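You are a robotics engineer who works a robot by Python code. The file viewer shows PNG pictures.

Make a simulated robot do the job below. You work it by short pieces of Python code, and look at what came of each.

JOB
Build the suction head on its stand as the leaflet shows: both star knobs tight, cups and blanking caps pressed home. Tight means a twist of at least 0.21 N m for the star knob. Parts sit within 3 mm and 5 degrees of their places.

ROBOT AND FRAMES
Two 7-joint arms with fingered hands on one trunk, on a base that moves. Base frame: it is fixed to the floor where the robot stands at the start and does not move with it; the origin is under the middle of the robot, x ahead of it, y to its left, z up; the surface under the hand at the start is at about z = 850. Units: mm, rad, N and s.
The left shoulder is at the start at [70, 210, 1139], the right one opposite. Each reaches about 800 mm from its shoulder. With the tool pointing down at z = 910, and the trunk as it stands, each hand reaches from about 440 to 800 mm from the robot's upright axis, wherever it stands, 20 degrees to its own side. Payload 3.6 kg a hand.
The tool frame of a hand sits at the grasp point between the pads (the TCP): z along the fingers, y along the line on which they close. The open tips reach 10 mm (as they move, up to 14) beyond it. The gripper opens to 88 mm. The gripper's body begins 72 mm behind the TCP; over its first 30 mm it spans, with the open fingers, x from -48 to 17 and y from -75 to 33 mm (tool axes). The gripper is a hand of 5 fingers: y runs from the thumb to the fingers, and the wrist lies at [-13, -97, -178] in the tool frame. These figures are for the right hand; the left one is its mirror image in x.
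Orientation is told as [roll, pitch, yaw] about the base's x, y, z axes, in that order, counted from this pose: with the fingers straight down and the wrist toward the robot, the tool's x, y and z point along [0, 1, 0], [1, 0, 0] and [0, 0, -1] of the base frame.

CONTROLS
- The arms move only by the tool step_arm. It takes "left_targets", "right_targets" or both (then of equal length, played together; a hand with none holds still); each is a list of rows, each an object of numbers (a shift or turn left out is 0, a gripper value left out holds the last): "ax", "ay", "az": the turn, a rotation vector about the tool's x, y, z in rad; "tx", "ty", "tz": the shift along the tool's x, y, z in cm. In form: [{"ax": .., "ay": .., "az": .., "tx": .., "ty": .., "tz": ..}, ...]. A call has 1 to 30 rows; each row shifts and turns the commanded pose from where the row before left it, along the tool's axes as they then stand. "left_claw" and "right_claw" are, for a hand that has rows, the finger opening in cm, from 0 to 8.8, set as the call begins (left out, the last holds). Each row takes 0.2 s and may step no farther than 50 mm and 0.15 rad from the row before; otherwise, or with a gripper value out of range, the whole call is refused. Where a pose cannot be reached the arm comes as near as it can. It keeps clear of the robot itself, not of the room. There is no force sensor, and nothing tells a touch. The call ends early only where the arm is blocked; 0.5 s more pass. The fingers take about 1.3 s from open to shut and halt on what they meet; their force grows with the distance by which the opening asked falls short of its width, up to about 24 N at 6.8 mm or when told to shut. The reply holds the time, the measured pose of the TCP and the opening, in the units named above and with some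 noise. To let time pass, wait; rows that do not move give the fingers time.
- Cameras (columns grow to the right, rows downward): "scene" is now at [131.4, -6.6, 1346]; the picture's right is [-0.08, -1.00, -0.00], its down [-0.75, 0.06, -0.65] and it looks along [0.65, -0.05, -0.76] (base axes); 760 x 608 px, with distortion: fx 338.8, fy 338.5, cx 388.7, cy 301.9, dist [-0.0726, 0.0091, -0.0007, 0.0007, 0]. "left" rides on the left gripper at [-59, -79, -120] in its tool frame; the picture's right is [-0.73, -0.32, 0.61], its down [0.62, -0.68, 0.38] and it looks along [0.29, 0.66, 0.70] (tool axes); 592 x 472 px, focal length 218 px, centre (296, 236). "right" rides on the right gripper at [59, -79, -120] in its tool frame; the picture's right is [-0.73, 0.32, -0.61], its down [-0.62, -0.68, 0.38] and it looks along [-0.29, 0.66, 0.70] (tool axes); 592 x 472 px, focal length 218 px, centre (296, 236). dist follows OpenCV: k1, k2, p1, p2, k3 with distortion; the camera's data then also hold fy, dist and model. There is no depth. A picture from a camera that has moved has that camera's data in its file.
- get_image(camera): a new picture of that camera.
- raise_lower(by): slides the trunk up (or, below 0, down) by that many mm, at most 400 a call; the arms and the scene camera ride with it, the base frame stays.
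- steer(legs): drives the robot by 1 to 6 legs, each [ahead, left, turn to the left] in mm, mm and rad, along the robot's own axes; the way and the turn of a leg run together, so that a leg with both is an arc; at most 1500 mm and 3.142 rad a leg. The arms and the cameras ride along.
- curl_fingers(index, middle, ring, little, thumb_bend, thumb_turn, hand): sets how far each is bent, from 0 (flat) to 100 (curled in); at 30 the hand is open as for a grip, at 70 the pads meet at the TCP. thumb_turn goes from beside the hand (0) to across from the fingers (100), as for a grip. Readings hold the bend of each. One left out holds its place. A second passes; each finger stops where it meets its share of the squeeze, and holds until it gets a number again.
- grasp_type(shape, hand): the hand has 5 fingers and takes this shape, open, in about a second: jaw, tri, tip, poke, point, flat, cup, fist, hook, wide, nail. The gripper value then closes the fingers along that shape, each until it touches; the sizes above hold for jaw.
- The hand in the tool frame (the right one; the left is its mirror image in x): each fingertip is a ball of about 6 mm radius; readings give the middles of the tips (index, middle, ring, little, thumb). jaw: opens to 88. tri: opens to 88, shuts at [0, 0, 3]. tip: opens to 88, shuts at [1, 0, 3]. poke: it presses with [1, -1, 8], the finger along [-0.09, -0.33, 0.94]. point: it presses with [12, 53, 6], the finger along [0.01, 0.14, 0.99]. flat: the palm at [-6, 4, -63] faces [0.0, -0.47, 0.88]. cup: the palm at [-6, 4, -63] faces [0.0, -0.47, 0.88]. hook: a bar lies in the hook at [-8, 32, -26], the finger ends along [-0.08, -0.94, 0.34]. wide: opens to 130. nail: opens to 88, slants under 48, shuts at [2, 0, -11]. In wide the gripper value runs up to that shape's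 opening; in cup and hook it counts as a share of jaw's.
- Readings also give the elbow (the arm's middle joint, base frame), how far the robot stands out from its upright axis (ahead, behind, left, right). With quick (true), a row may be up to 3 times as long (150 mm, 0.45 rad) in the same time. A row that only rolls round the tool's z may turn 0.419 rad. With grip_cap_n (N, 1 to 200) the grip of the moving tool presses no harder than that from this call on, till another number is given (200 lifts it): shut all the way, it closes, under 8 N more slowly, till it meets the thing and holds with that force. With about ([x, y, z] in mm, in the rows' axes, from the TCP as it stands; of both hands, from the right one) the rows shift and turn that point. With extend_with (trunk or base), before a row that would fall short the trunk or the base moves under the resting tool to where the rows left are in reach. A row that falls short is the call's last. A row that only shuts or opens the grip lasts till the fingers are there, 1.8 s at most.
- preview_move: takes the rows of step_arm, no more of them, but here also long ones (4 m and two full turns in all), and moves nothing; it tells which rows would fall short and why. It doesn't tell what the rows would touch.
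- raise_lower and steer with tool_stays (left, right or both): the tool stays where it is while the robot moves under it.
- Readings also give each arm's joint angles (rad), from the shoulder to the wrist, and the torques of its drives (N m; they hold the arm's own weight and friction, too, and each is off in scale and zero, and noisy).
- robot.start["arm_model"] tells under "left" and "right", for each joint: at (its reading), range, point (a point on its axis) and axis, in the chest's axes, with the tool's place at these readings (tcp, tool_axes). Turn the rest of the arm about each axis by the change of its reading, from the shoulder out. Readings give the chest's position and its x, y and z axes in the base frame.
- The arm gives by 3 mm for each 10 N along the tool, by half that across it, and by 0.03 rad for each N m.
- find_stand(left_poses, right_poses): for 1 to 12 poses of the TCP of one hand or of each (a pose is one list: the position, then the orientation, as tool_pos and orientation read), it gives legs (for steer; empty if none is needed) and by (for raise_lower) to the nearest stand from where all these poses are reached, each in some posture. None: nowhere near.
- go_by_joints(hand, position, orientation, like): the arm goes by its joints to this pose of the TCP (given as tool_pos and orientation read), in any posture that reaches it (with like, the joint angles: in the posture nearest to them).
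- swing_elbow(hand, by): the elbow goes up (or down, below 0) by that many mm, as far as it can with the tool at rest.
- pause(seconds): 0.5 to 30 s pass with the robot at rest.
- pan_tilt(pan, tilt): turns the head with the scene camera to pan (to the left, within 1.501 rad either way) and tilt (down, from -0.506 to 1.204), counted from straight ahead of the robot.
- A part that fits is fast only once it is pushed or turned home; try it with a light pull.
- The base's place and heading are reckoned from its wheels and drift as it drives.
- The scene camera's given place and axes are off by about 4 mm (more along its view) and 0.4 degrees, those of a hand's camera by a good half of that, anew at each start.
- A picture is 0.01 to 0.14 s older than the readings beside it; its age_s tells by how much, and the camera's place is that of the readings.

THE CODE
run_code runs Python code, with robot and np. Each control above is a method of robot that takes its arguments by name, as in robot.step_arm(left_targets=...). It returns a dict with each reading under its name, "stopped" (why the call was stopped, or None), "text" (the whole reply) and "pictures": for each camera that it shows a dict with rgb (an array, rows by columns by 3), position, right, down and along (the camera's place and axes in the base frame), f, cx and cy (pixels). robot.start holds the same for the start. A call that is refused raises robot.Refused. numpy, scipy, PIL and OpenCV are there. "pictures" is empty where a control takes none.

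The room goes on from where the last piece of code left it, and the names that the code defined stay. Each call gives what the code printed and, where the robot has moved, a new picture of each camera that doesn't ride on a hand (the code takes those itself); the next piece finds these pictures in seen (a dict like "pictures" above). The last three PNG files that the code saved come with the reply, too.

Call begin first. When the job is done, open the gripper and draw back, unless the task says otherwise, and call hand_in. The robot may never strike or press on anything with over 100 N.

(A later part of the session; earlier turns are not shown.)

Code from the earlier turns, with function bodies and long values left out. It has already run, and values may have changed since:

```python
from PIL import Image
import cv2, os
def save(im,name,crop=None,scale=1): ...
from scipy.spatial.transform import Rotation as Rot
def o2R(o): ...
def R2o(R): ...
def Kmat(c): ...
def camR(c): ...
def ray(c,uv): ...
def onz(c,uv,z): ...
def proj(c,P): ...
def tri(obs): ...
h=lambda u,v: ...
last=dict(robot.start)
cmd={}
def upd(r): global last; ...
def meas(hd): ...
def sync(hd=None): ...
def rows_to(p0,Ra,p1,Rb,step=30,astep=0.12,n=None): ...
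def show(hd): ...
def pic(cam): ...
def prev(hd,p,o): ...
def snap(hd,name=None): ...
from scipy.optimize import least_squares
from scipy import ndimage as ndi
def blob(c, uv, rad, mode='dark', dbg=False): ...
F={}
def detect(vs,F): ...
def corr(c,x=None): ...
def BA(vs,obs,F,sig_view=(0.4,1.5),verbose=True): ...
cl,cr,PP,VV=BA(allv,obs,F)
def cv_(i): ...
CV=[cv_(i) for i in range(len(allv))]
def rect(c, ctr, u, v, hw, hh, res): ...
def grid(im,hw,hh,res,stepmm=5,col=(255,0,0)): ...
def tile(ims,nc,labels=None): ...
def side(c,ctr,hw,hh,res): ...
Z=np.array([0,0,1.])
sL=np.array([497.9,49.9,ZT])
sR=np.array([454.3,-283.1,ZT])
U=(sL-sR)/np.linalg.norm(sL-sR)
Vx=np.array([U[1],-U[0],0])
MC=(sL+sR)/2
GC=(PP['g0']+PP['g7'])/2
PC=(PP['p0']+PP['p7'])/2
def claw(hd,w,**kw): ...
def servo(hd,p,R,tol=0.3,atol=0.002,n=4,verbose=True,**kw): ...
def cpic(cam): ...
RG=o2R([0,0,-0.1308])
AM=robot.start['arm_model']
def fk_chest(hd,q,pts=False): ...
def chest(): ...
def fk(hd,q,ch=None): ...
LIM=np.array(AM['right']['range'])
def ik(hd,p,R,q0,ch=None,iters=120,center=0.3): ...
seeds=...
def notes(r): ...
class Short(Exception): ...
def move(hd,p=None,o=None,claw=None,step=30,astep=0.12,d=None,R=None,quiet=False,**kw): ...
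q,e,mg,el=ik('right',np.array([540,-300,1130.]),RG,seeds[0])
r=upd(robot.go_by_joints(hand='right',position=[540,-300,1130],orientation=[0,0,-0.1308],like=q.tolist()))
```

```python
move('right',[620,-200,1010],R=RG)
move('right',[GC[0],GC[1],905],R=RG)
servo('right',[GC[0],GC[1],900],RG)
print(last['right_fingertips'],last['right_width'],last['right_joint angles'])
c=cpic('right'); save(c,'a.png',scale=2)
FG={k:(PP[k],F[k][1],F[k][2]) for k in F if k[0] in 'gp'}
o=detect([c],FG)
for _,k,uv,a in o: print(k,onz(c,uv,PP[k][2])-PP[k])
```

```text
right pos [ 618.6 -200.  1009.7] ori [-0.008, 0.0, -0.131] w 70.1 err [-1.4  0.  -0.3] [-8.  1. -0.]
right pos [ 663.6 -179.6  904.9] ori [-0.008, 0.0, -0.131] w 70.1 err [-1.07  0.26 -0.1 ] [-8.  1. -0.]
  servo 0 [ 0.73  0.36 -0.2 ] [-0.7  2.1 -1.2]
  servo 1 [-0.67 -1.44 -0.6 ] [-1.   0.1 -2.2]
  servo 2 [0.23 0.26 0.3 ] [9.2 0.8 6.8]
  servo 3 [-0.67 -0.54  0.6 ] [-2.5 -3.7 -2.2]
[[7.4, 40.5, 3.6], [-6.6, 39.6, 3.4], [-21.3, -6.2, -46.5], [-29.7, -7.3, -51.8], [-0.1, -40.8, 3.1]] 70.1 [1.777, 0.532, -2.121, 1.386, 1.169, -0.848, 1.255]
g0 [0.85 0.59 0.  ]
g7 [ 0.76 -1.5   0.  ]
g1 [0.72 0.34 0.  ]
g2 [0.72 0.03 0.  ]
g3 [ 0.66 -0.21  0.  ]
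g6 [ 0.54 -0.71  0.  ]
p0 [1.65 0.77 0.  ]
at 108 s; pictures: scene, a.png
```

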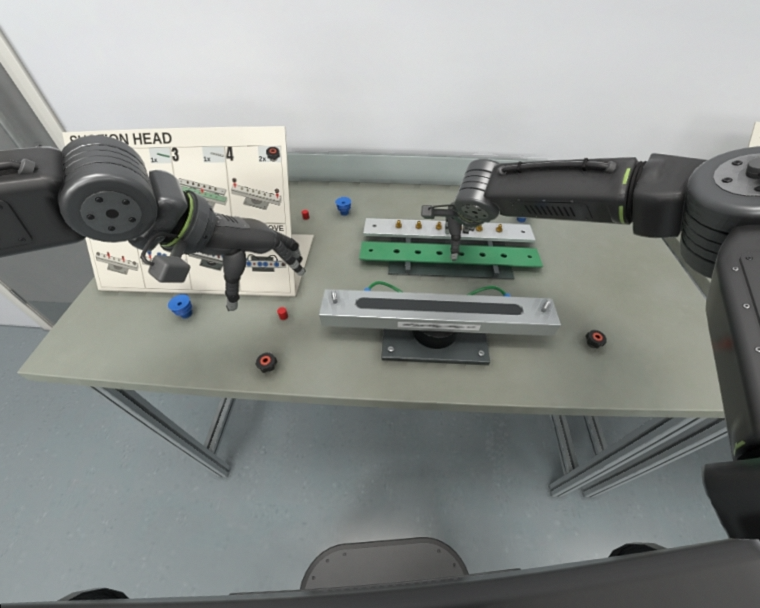

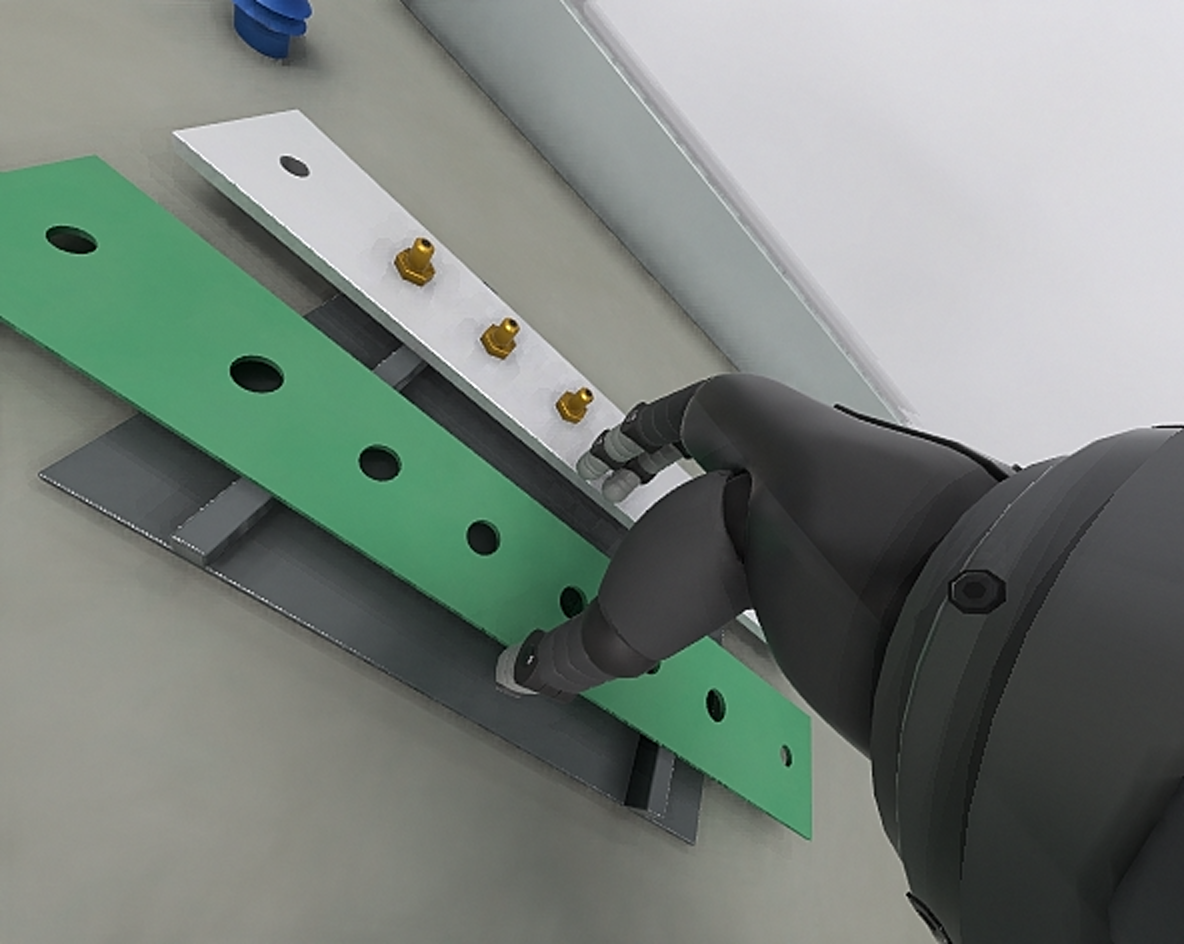

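```python
claw('right',64)
move('right',d=[0.3,0,-14],step=8)
move('right',d=[0,0,-14.3],step=5)
print(last['right_fingertips'],last['right_width'])
c=cpic('right'); save(c,'a.png',scale=2)
o=detect([c],FG)
for _,k,uv,a in o: print(k,onz(c,uv,PP[k][2])-PP[k])
```

```text
right pos [ 664.1 -180.5  886.7] ori [-0.002, -0.004, -0.132] w 61.3 err [-1.64 -1.18  0.1 ] [-3.  0.  2.]
right pos [ 663.9 -179.4  872.4] ori [0.0, -0.004, -0.133] w 61.3 err [-1.84 -0.08  0.1 ] [-1.  0.  1.]
[[7.2, 38.8, 2.1], [-7.0, 38.3, 4.0], [-21.6, -5.7, -46.8], [-31.6, -6.8, -51.4], [0.2, -38.0, 2.4]] 61.3
g7 [-0.49 -1.28  0.  ]
g1 [-0.74 -1.37  0.  ]
g2 [-0.7  -1.12  0.  ]
g3 [-0.67 -0.97  0.  ]
g6 [-0.59 -0.47  0.  ]
p0 [-1.21 -1.89  0.  ]
at 111 s; pictures: scene, a.png
```

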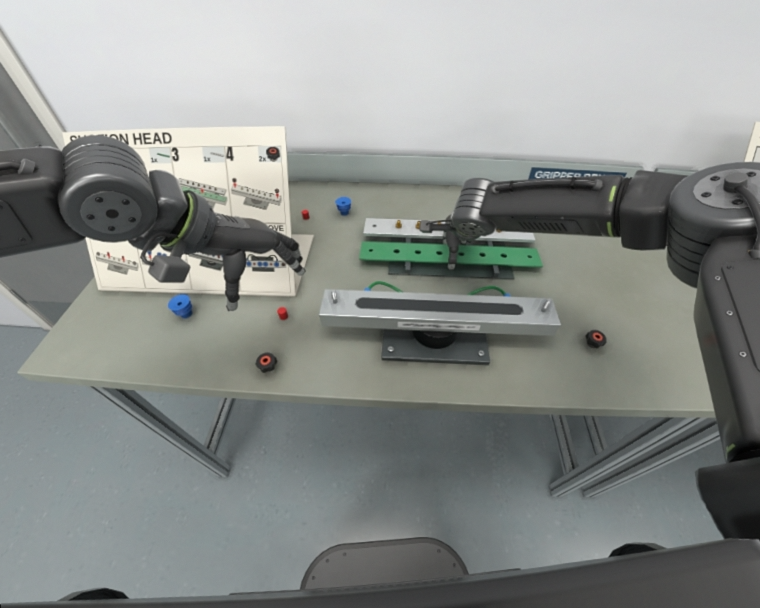

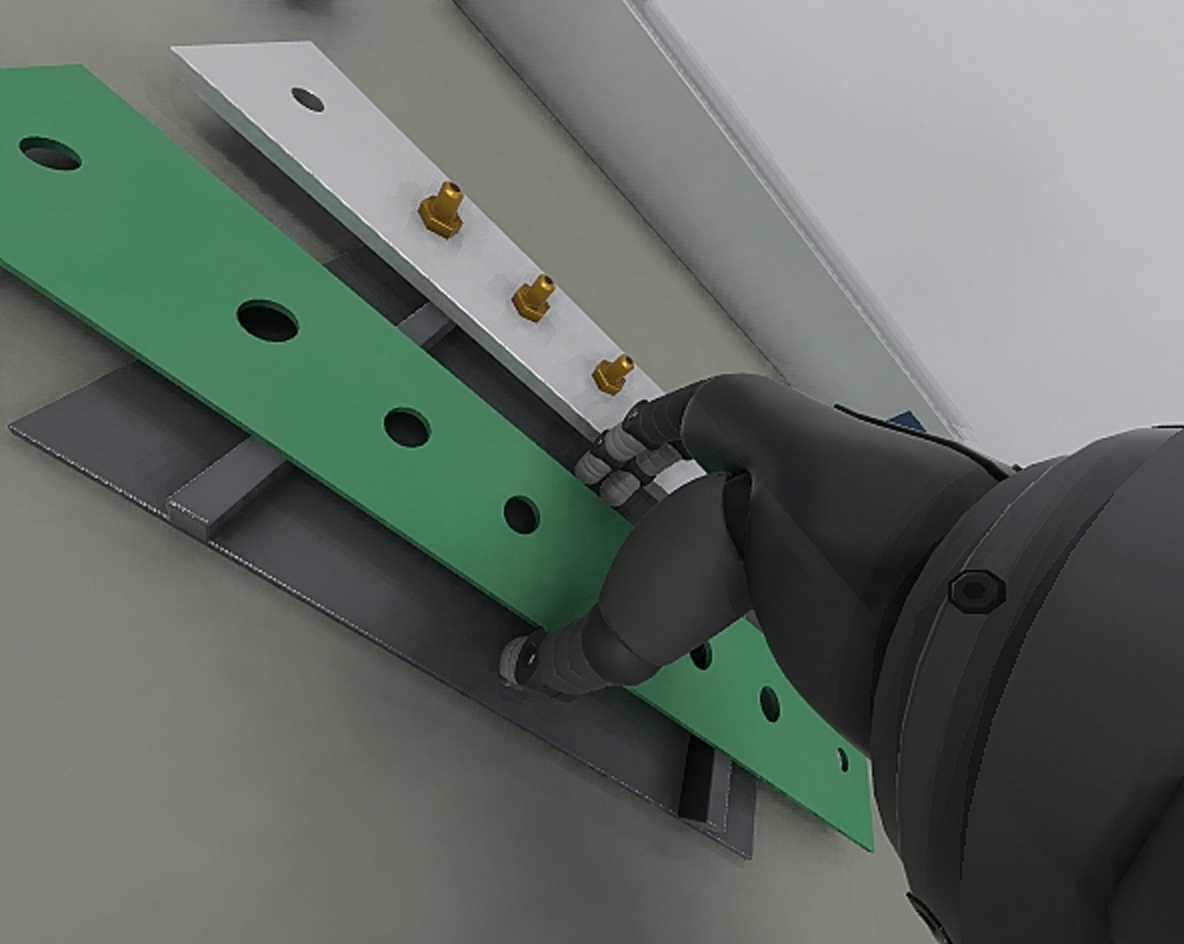

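```python
claw('right',0,grip_cap_n=18)
upd(robot.pause(seconds=0.5))
print(last['right_fingertips'],last['right_width']); show('right')
move('right',d=[0,0,16],step=6)
upd(robot.pause(seconds=0.5))
print(last['right_fingertips'],last['right_width'])
c=cpic('right'); save(c,'a.png',scale=2)
```

```text
[[7.1, 32.2, 3.8], [-6.4, 31.6, 2.7], [-20.4, -6.3, -54.3], [-31.0, -4.7, -58.0], [-0.1, -30.8, 3.3]] 46.8
right pos [ 665.  -179.6  871.2] ori [-0.002, -0.004, -0.133] w 46.8 err [-0.74 -0.28 -1.1 ] [-3.  0.  1.]
right pos [ 665.5 -180.9  887.5] ori [-0.002, -0.004, -0.133] w 47.0 err [-0.24 -1.58 -0.8 ] [-3.  0.  1.]
[[7.1, 32.2, 3.8], [-6.4, 31.6, 2.7], [-21.3, -4.4, -55.1], [-30.8, -4.0, -59.0], [-0.1, -30.8, 3.3]] 47.0
at 114 s; pictures: scene, a.png
```

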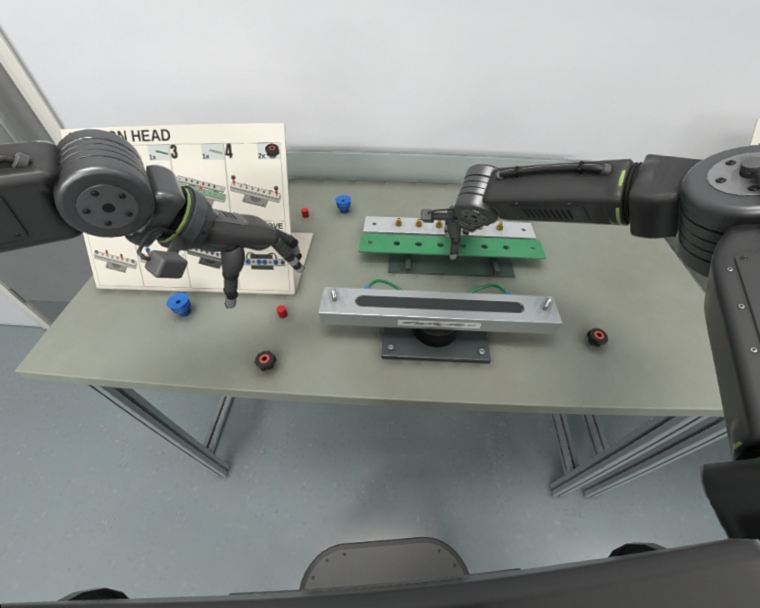

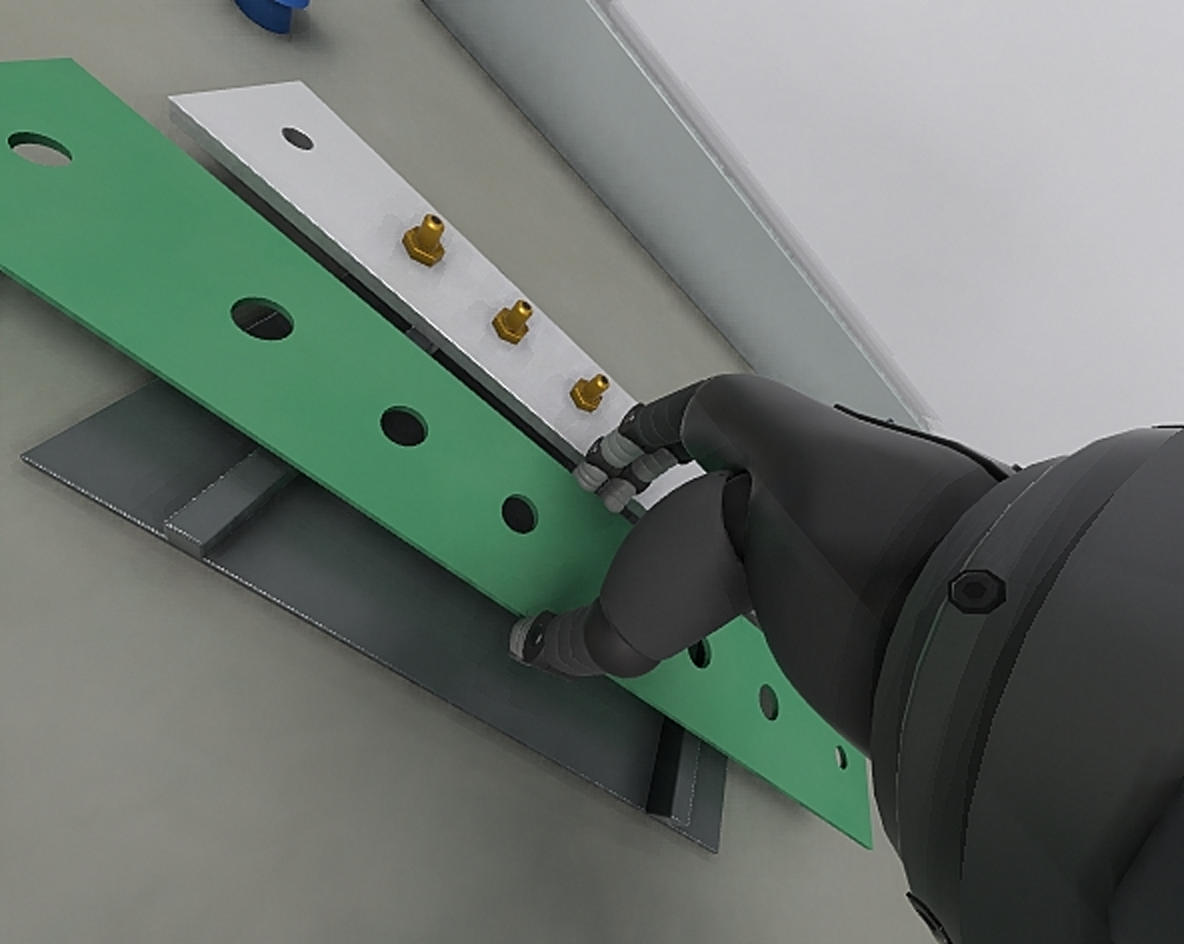

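```python
def strip_model(th,holes,hw=28,hl=189.9,ds=4):
    P=[];N=[]
    for y in np.arange(-hl+3,hl-2,ds):
        for sx in (-1,1): P.append([sx*hw,y,0]);N.append([sx,0,0])
    for x in np.arange(-hw+3,hw-2,ds/2):
        for sy in (-1,1): P.append([x,sy*hl,0]);N.append([0,sy,0])
    for y,r in holes:
        for a in np.arange(0,2*np.pi,np.pi/12):
            P.append([r*np.cos(a),y+r*np.sin(a),0]);N.append([-np.cos(a),-np.sin(a),0])
    return dict(P=np.array(P,float),N=np.array(N,float),th=th)
GASK=strip_model(3,[(s*167.9,4.7) for s in(-1,1)]+[(s*y,7) for s in(-1,1) for y in (22.95,67.9,112.9)])
PLATE=strip_model(8,[(s*167.9,4.7) for s in(-1,1)])
def ch_green(im): im=im.astype(np.float32); return im[...,1]-0.6*im[...,0]-0.4*im[...,2]
def ch_gray(im): return im.astype(np.float32).mean(2)
def fproj(c,P):
    if c.get('dist') is not None: return proj(c,P)
    Q=(np.atleast_2d(P)-c['position'])@camR(c)
    return np.stack([Q[:,0]/Q[:,2]*c['f']+c['cx'],Q[:,1]/Q[:,2]*c['f']+c['cy']],1)
def edge_search(img,uv,n2,rng,sign=-1,thr=6):
    s=np.arange(-rng-1,rng+1.01,0.25)
    pts=uv[:,None,:]+s[None,:,None]*n2[:,None,:]
    H,W=img.shape
    ok=(pts[...,0].min(1)>1)&(pts[...,0].max(1)<W-2)&(pts[...,1].min(1)>1)&(pts[...,1].max(1)<H-2)
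    pr=ndi.map_coordinates(img,[pts[...,1],pts[...,0]],order=1,mode='nearest')
    d=ndi.gaussian_filter1d(pr,2.0,axis=1,order=1)*4
    d=np.abs(d) if sign==0 else d*sign
    d[:,:3]=0;d[:,-3:]=0
    j=d.argmax(1); ar=np.arange(len(j)); jm=np.clip(j,1,len(s)-2)
    a,b,cc=d[ar,jm-1],d[ar,jm],d[ar,jm+1]
    off=np.clip(0.5*(a-cc)/np.minimum(a-2*b+cc,-1e-6),-1,1)
    ok&=(b>thr)&(j>3)&(j<len(s)-4)
    return s[jm]+off*0.25,ok,b
def fit_strip(cs,model,p,R,chan,mode='sil',sign=-1,thr=8,dof=None,rngs=(6,4,2,1.5),maskf=None,draw=None,prior=None):
    p=np.array(p,float);R=R.copy(); imgs=[chan(c['rgb']) for c in cs]
    dof=list(range(6)) if dof is None else dof
    for rng in rngs:
        data=[]
        for c,img in zip(cs,imgs):
            Pm=model['P'].copy(); Nw=model['N']@R.T; Pw=Pm@R.T+p
            vis=((c['position']-Pw)*Nw).sum(1)>0
            if mode=='sil': Pm[vis,2]-=model['th']
            Pw=Pm@R.T+p; front=((Pw-c['position'])@c['along'])>20
            Tw=np.cross(R[:,2],Nw)
            uv=fproj(c,Pw); t2=fproj(c,Pw+Tw*0.1)-uv; t2/=np.linalg.norm(t2,axis=1)[:,None]
            n2=np.stack([t2[:,1],-t2[:,0]],1); sg=np.sign(((fproj(c,Pw+Nw*0.1)-uv)*n2).sum(1)); n2*=sg[:,None]
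            off,ok,b=edge_search(img,uv,n2,rng,sign,thr); ok&=front
            if mode=='far': ok&=~vis
            if maskf is not None: ok&=maskf(c,uv,n2,off)
            data.append((c,Pm[ok],(uv+off[:,None]*n2)[ok],n2[ok]))
        def pose(x):
            xx=np.zeros(6);xx[dof]=x; return p+R@xx[:3],R@Rot.from_rotvec(xx[3:]/200).as_matrix()
        def res(x):
            pp,RR=pose(x); return np.concatenate([((fproj(c,Pm@RR.T+pp)-q)*n).sum(1) for c,Pm,q,n in data if len(Pm)]+[x*0.02])
        s=least_squares(res,np.zeros(len(dof)),loss='cauchy',f_scale=max(0.3,rng/5)); r=res(s.x); p,R=pose(s.x)
    print('fit n',[len(d[1]) for d in data],'med',np.median(np.abs(r)).round(3))
    if draw:
        c,Pm,q,n=data[0]; im=cv2.resize(c['rgb'],None,fx=2,fy=2,interpolation=cv2.INTER_CUBIC)
        rr=((fproj(c,Pm@R.T+p)-q)*n).sum(1)
        for a,e in zip(q,rr): cv2.circle(im,(int(a[0]*2+1),int(a[1]*2+1)),1,(255,255,0) if abs(e)<0.4 else (255,0,0),-1)
        Image.fromarray(im).save(draw)
    return p,R
def eul(R): return (Rot.from_matrix(R).as_euler('ZYX')[::-1]*1000).round(1)
RM=np.array([Vx,U,Z]).T
pg,Rg=fit_strip([c],GASK,GC+[0,0,16],RM,ch_green,draw='a.png')
print(pg,eul(Rg))
pt,Rt=meas('right'); print(Rt.T@(pg-pt))
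p_,R_=fit_strip([CV[15],CV[4],CV[3]],GASK,GC,RM,ch_green); print(p_-GC,eul(R_))
```

```text
fit n [285] med 0.146
[ 664.46 -180.71  888.15] [   1.4   -6.7 -125.8]
[-0.29 -1.32 -0.16]
fit n [381, 410, 383] med 0.146
[ 0.22 -0.14  0.56] [  -1.4   11.9 -131.9]
at 114 s; pictures: a.png
```

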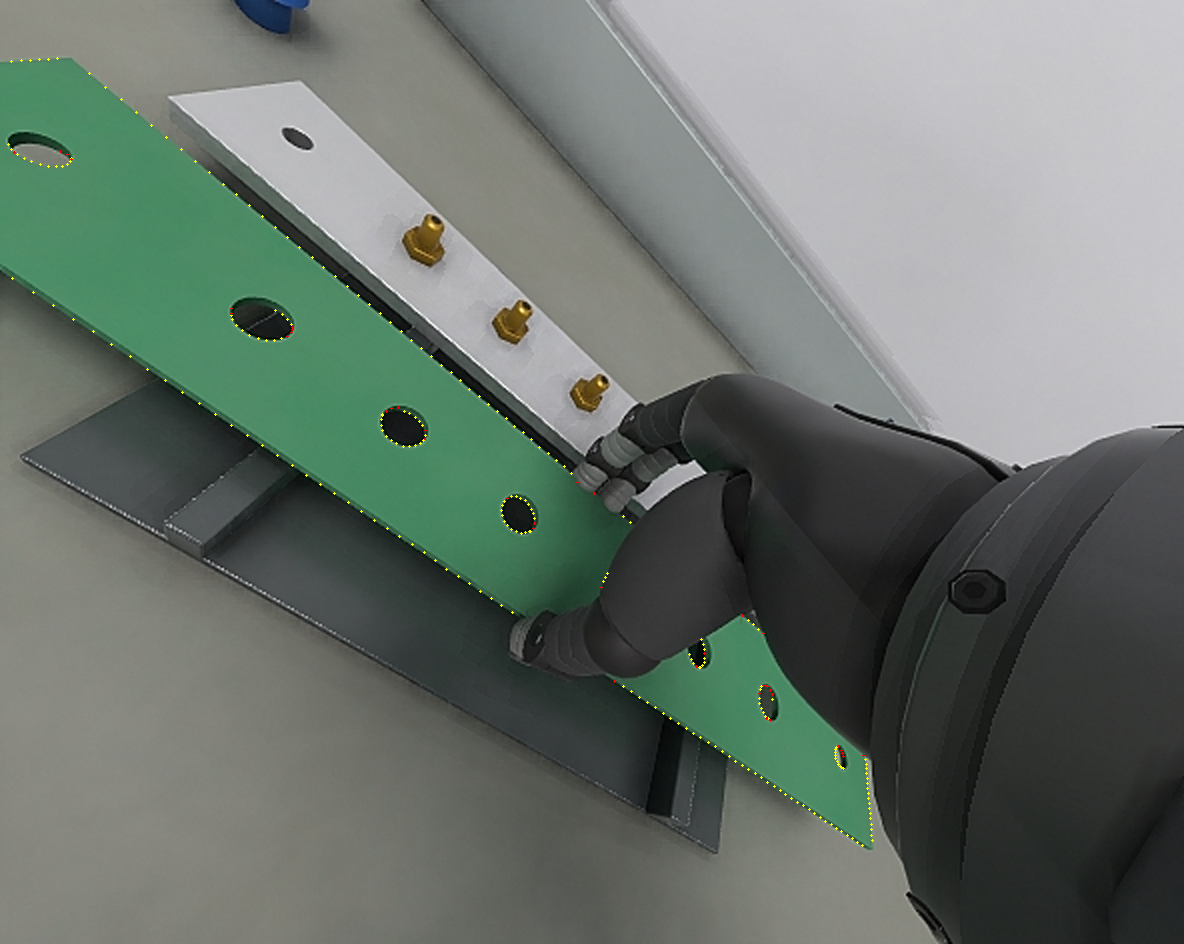

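```python
for th in (1.5,2,2.5):
    GASK['th']=th
    p_,R_=fit_strip([CV[15],CV[4],CV[3]],GASK,GC,RM,ch_green); print(th,p_-GC,eul(R_))
    p_,R_=fit_strip([c],GASK,pg,Rg,ch_green); print(th,p_,eul(R_))
GASK['th']=2
pg,Rg=fit_strip([c],GASK,pg,Rg,ch_green)
def rel(hd,p,R): pt,Rt=meas(hd); return Rt.T@(p-pt),Rt.T@R
def held(hd,T): pt,Rt=meas(hd); return pt+Rt@T[0],Rt@T[1]
def tool_for(T,p,R): Rt=R@T[1].T; return np.array(p)-Rt@T[0],Rt
TG=rel('right',pg,Rg)
move('right',d=[0,0,105],step=20)
pt,Rt=tool_for(TG,MC+[0,0,55],RM)
move('right',pt+[0,0,5],R=Rt,step=20)
upd(robot.pause(seconds=0.5))
c=cpic('right'); p_,R_=held('right',TG); pg,Rg=fit_strip([c],GASK,p_,R_,ch_green,draw='a.png'); print(pg-p_,eul(Rg),eul(R_))
save(pic('left'),'b.png',scale=2)
print(last['right_joint angles'])
```

```text
fit n [381, 415, 394] med 0.172
1.5 [ 0.01 -0.19  0.1 ] [   0.1  -10.7 -131. ]
fit n [296] med 0.232
1.5 [ 663.95 -180.53  888.33] [   1.1  -21.8 -125.9]
fit n [381, 414, 391] med 0.158
2 [ 0.09 -0.15  0.25] [  -0.6   -3.2 -131.4]
fit n [295] med 0.246
2 [ 664.22 -180.6   888.12] [   0.2  -19.3 -126.4]
fit n [381, 412, 387] med 0.148
2.5 [ 0.16 -0.14  0.4 ] [  -1.2    4.2 -131.7]
fit n [287] med 0.189
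2.5 [ 664.34 -180.66  888.13] [   1.   -12.3 -126. ]
fit n [295] med 0.246
right pos [ 665.5 -179.8  993. ] ori [-0.002, -0.004, -0.133] w 47.0 err [-0.24 -0.48 -0.3 ] [-3.  0.  1.]
right pos [ 476.4 -116.9  985.5] ori [-0.004, 0.013, -0.133] w 46.5 err [-1.28 -0.29 -1.55] [-2. -2.  4.]
fit n [287] med 0.191
[ 1.69  0.73 -0.07] [  17.    13.5 -109.3] [  -1.7   -2.3 -126.4]
[2.121, 0.668, -2.082, 2.203, 1.168, -1.25, 1.74]
at 119 s; pictures: scene, a.png, b.png
```

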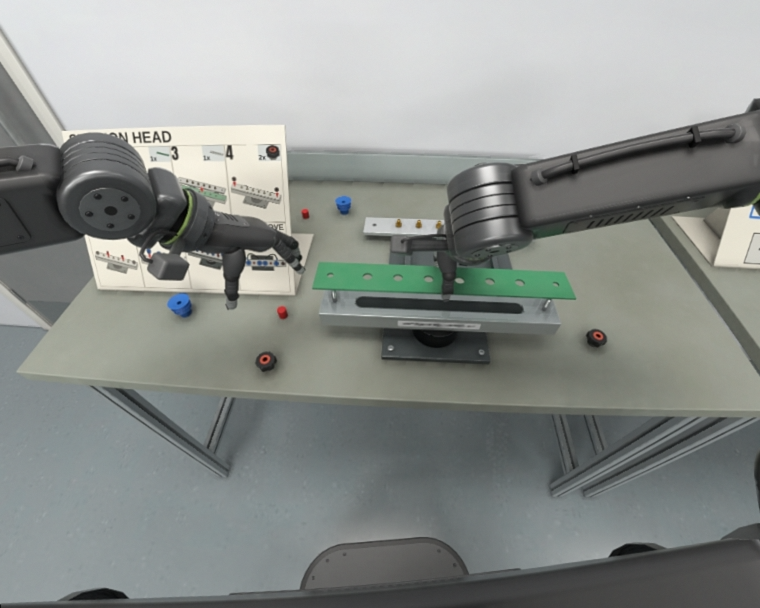

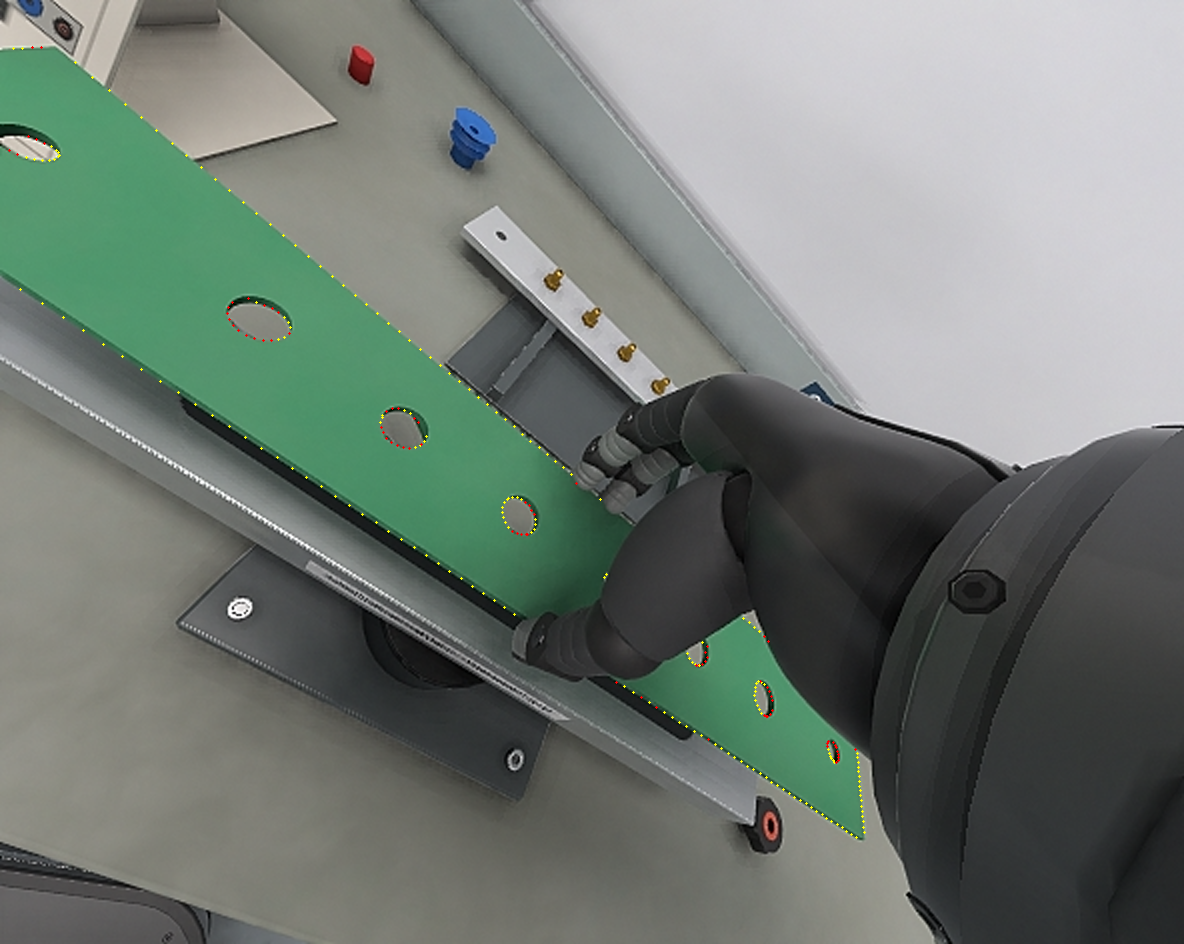

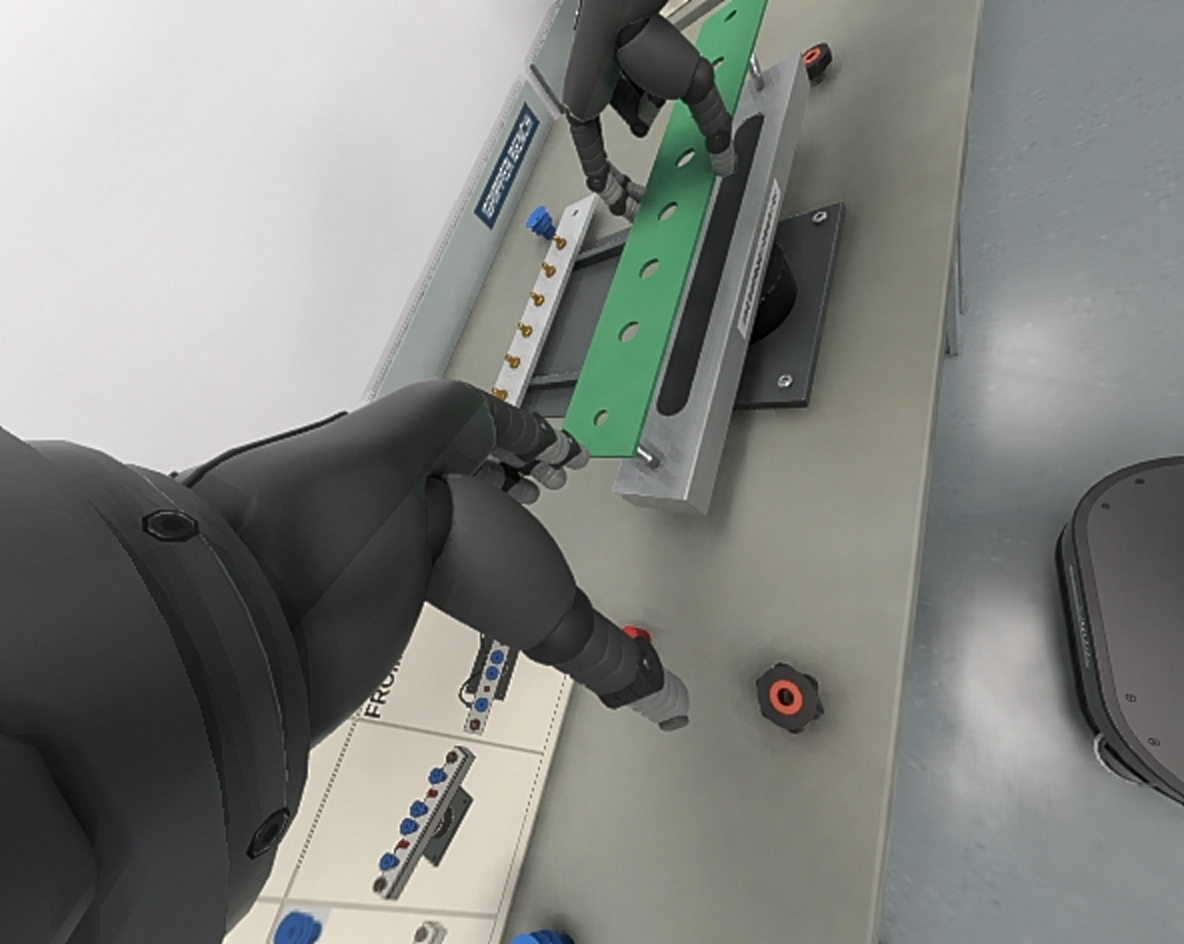

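```python
GASK['th']=3
def holes_err(p,R,th):
    out=[]
    for s_,S in ((1,sL),(-1,sR)):
        q=p+R@np.array([0,s_*167.9,-th])-S; out.append([q@Vx,q@U,q[2]])
    return np.array(out)
def gmeas(draw=None,both=True):
    global TG,pg,Rg,cr_,cl_
    cr_=cpic('right'); cl_=cpic('left'); p_,R_=held('right',TG)
    p1,R1=fit_strip([cr_],GASK,p_,R_,ch_green,rngs=(8,6,4,2,1.5))
    print(' right',holes_err(p1,R1,3).tolist().__repr__() and holes_err(p1,R1,3).ravel(),eul(R1))
    pg,Rg=p1,R1
    if both:
        p2,R2=fit_strip([cl_],GASK,p1,R1,ch_green,draw=draw); print(' left ',holes_err(p2,R2,3).ravel(),eul(R2))
        pg,Rg=fit_strip([cr_,cl_],GASK,p1,R1,ch_green,rngs=(3,2,1.5)); print(' both ',holes_err(pg,Rg,3).ravel(),eul(Rg))
    TG=rel('right',pg,Rg)
TG=rel('right',pg,Rg)
gmeas(); upd(robot.pause(seconds=2)); gmeas('a.png'); print(last['right_fingertips'])
```

```text
fit n [284] med 0.135
 right [-2.9   0.44 58.26  4.06  0.61 52.37] [  17.5   24.  -109. ]
fit n [286] med 0.157
 left  [-2.04 -1.39 58.17  3.97 -1.25 52.41] [  17.2   29.3 -111.8]
fit n [279, 280] med 0.176
 both  [-3.74  0.21 59.81  4.02  0.42 52.21] [  22.6   38.2 -106.2]
fit n [290] med 0.126
 right [ 0.87  0.6  55.9   0.14  0.64 54.77] [   3.4   24.1 -132.3]
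fit n [267] med 0.173
 left  [ 1.66 -0.99 56.15  0.28 -0.94 54.46] [   5.    29.1 -134.1]
fit n [285, 268] med 0.204
 both  [ 0.01  0.35 57.52  0.1   0.4  54.61] [   8.7   38.9 -129.6]
[[6.5, 32.4, 3.6], [-8.4, 31.8, 4.6], [-21.2, -4.8, -55.3], [-30.8, -4.0, -59.0], [-0.3, -31.7, 3.9]]
at 121 s; pictures: scene, a.png
```

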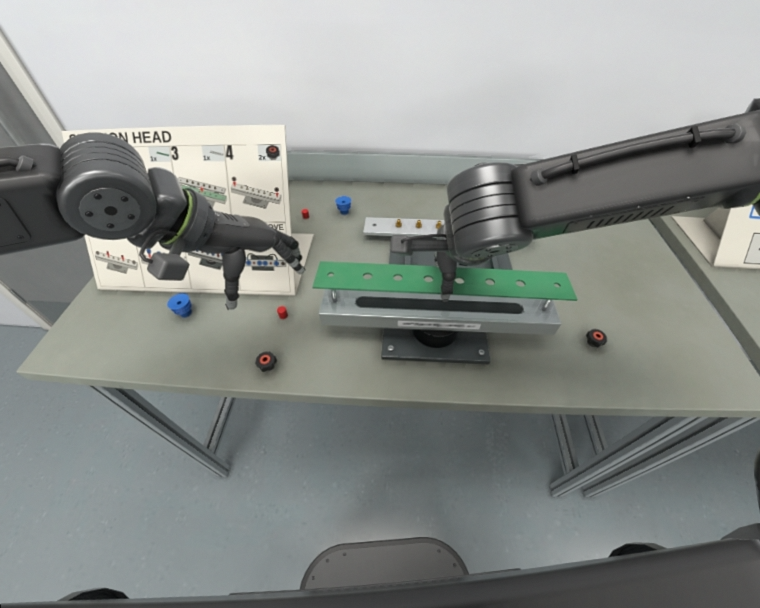

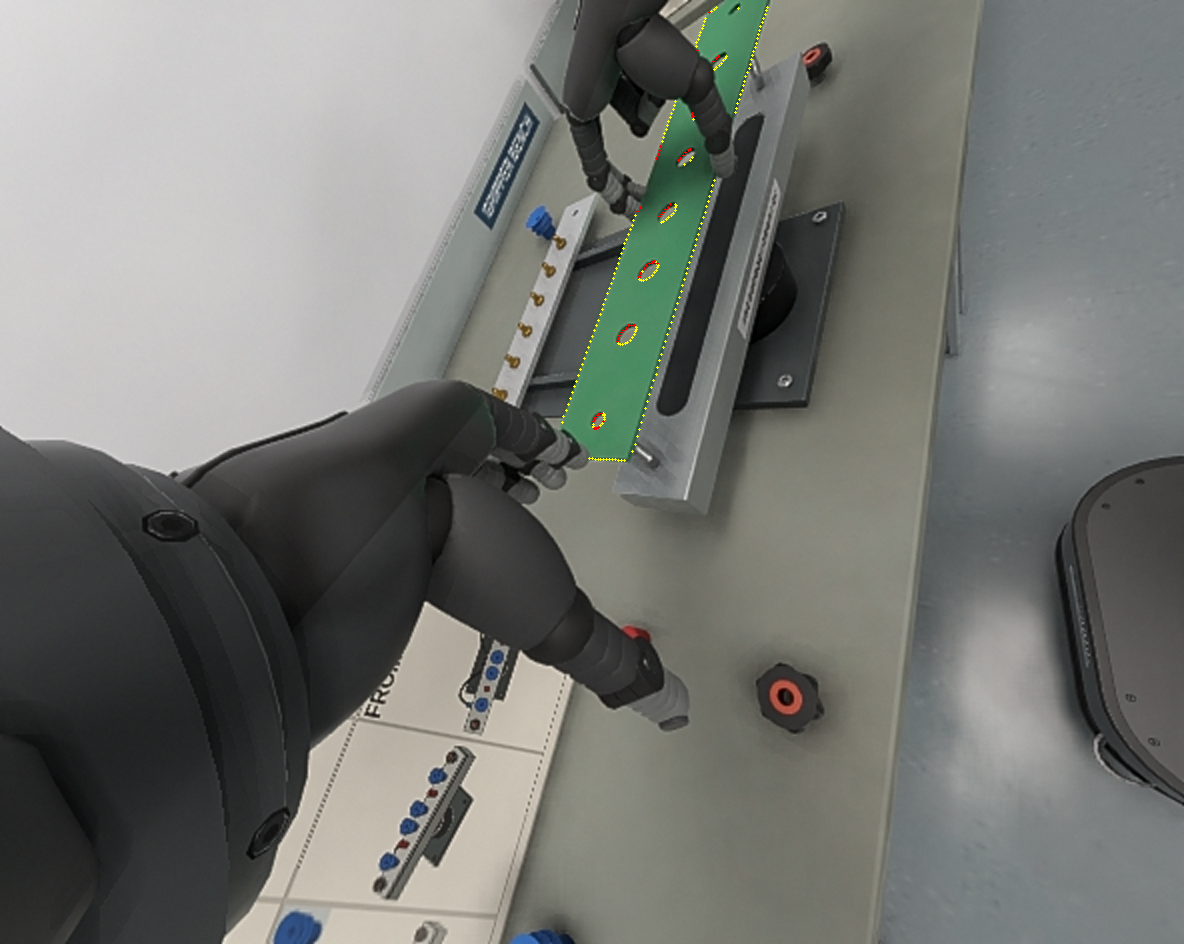

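```python
import io,contextlib
def quiet(f,*a,**k):
    with contextlib.redirect_stdout(io.StringIO()): return f(*a,**k)
def glog(n,dt=0.5):
    global TG
    cs=[]
    for i in range(n):
        upd(robot.pause(seconds=dt)); cs.append((cpic('right'),last['time_s'],last['right_fingertips'],meas('right')))
    for c,t,ft,(pt,Rt) in cs:
        p1,R1=quiet(fit_strip,[c],GASK,pt+Rt@TG[0],Rt@TG[1],ch_green,rngs=(8,6,4,2,1.5))
        TG=(Rt.T@(p1-pt),Rt.T@R1)
        print(t,holes_err(p1,R1,3).ravel(),eul(R1),TG[0],ft[0],ft[1],ft[4])
glog(10)
```

```text
121.6 [ 0.87  0.6  56.13  0.16  0.65 54.52] [   4.8   23.9 -132.2] [ 0.95  0.14 -0.13] [6.5, 32.4, 3.6] [-8.4, 31.8, 4.6] [-0.3, -31.7, 3.9]
122.1 [ 0.88  0.59 56.26  0.16  0.63 54.41] [   5.5   24.1 -132.2] [ 0.84  0.15 -0.14] [6.5, 32.4, 3.6] [-8.4, 31.8, 4.6] [-0.3, -31.7, 3.9]
122.7 [ 0.89  0.61 56.19  0.15  0.65 54.46] [   5.1   24.  -132.3] [ 0.96  0.14 -0.13] [6.5, 32.4, 3.6] [-8.4, 31.8, 4.6] [-0.3, -31.7, 3.9]
123.2 [ 0.89  0.61 56.15  0.11  0.66 54.55] [   4.8   24.7 -132.4] [ 0.97  0.12 -0.16] [6.5, 32.4, 3.6] [-8.4, 31.8, 4.6] [-0.3, -31.7, 3.9]
123.7 [ 0.89  0.59 56.1   0.12  0.64 54.57] [   4.6   23.8 -132.4] [ 0.94  0.12 -0.14] [6.5, 32.4, 3.6] [-8.4, 31.8, 4.6] [-0.3, -31.7, 3.9]
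124.2 [ 0.89  0.58 56.08  0.14  0.63 54.57] [   4.5   23.7 -132.3] [ 0.94  0.13 -0.13] [6.5, 32.4, 3.6] [-8.4, 31.8, 4.6] [-0.3, -31.7, 3.9]
124.7 [ 0.87  0.57 56.11  0.14  0.61 54.55] [   4.7   24.  -132.3] [ 0.92  0.12 -0.14] [6.5, 32.4, 3.6] [-8.4, 31.8, 4.6] [-0.3, -31.7, 3.9]
125.2 [ 0.87  0.57 56.13  0.15  0.62 54.54] [   4.7   24.2 -132.2] [ 0.92  0.13 -0.14] [6.5, 32.4, 3.6] [-8.4, 31.8, 4.6] [-0.3, -31.7, 3.9]
125.7 [ 0.88  0.57 56.1   0.14  0.62 54.55] [   4.6   23.8 -132.3] [ 0.93  0.13 -0.13] [6.5, 32.4, 3.6] [-8.4, 31.8, 4.6] [-0.3, -31.7, 3.9]
126.2 [ 0.88  0.58 56.12  0.14  0.63 54.53] [   4.7   24.1 -132.3] [ 0.94  0.13 -0.13] [6.5, 32.4, 3.6] [-8.4, 31.8, 4.6] [-0.3, -31.7, 3.9]
at 126 s; pictures: scene
```

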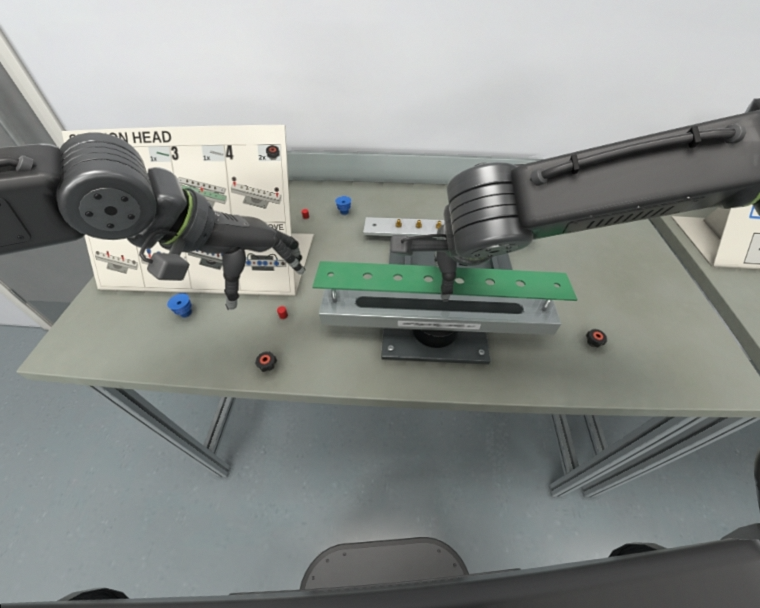

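```python
def shift_obj(hd,p,R,p1,R1,gain=1.0,**kw):
    # move the commanded tool pose by the rigid motion that takes the object from (p,R) to (p1,R1)
    dR=Rot.from_rotvec(Rot.from_matrix(R1@R.T).as_rotvec()*gain).as_matrix()
    pt,Rt=meas(hd); pc,Rc=cmd[hd]
    new=p+(np.array(p1)-p)+dR@(pt-p)
    return move(hd,pc+(new-pt),R=dR@Rc,**kw)
pg,Rg=held('right',TG)
shift_obj('right',pg,Rg,MC+[0,0,37],RM,step=5)
move('left',[455,100,1010],[0,0,-0.9])
upd(robot.pause(seconds=1.5))
gmeas()
save(cl_,'a.png',scale=2)
def studviews(cs,h,name):
    ims=[]
    for c in cs:
        for S in (sL,sR):
            ims.append(grid(rect(c,S+[0,0,h],-U,Vx,35,35,0.2),35,35,0.2))
    Image.fromarray(tile(ims,4)).save(name)
studviews([cl_,cr_],27,'b.png')
```

```text
right pos [ 476.2 -117.8  964.4] ori [-0.011, -0.009, -0.135] w 46.5 err [-0.83 -0.68 -1.33] [-4.  0. -0.]
left pos [ 455.3  100.  1011. ] ori [0.002, 0.007, -0.902] w 87.9 err [0.3 0.  1. ] [ 7.  3. -2.]
fit n [279] med 0.127
 right [-1.46  0.86 29.2   0.04  1.01 37.66] [ -25.2   -0.8 -125.7]
fit n [318] med 0.148
 left  [ 0.27 -0.61 31.6   2.14 -0.45 40.51] [ -26.5   -0.5 -124.6]
fit n [258, 128] med 0.339
 both  [-1.48  0.85 29.12 -1.2   1.1  40.84] [ -34.9   -1.5 -129.3]
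at 130 s; pictures: scene, a.png, b.png
```

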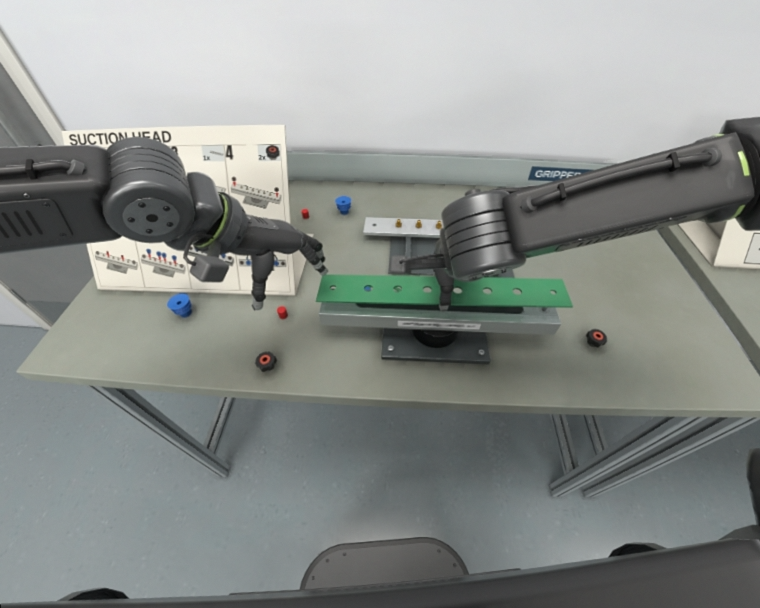

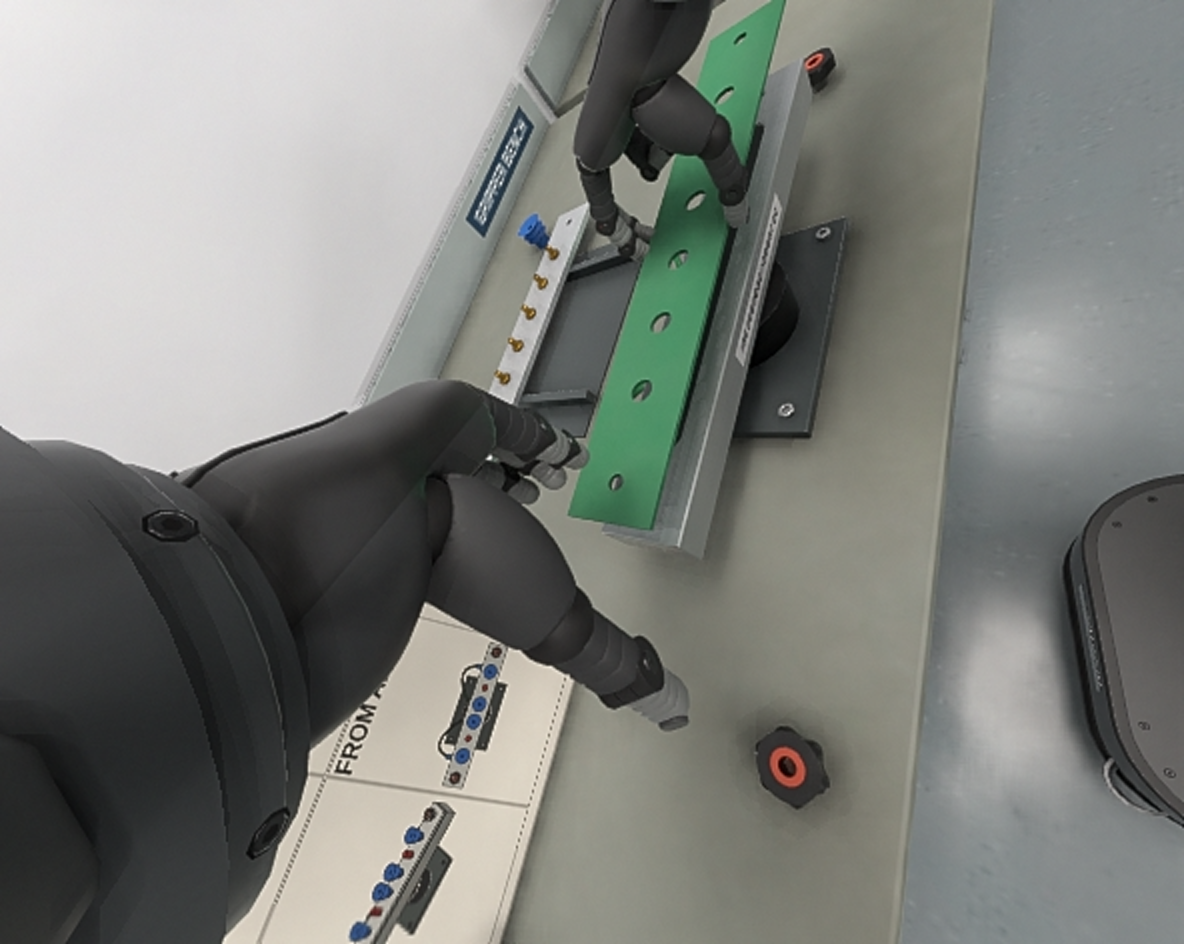

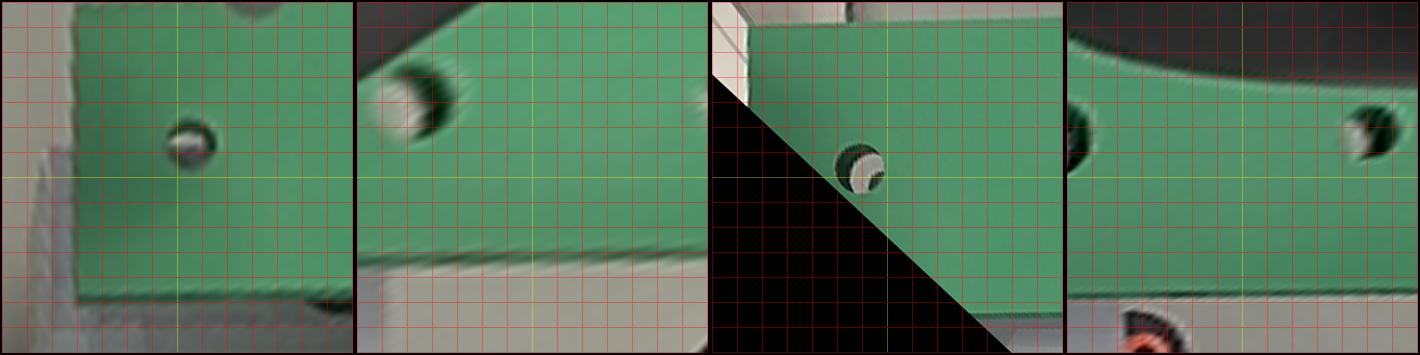

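```python
a1,e1=tri([(CV[9],h(1082,785)),(CV[12],h(857,517)),(CV[16],h(157,429)),(CV[17],h(107,634)),(CV[3],h(976,648))])
a2,e2=tri([(CV[9],h(1146,388)),(CV[12],h(967,243)),(CV[17],h(461,804)),(CV[4],h(157,675))])
a3,e3=tri([(CV[9],h(780,655)),(CV[16],h(407,474))])
toM=lambda P:(np.array(P)-MC)@RM
print(toM(a1),e1,toM(a2),e2,toM(a3),e3)
ims=[grid(rect(CV[i],MC,-U,Vx,200,45,0.3),200,45,0.3,10) for i in (9,12,17,19)]
Image.fromarray(tile(ims,1)).save('a.png')
zb=toM(a1)[2]
ims=[grid(rect(CV[i],MC+[0,0,zb],-U,Vx,110,90,0.33),110,90,0.33,10) for i in (9,12,16,17)]
Image.fromarray(tile(ims,2)).save('b.png')
```

```text
[-59.6   89.01 -65.77] [1.4, 1.6, 1.0, 1.9, 0.6] [-59.02 -88.91 -66.66] [1.0, 0.7, 0.8, 0.8] [ 58.72  89.65 -66.68] [1.0, 0.8]
at 130 s; pictures: a.png, b.png
```

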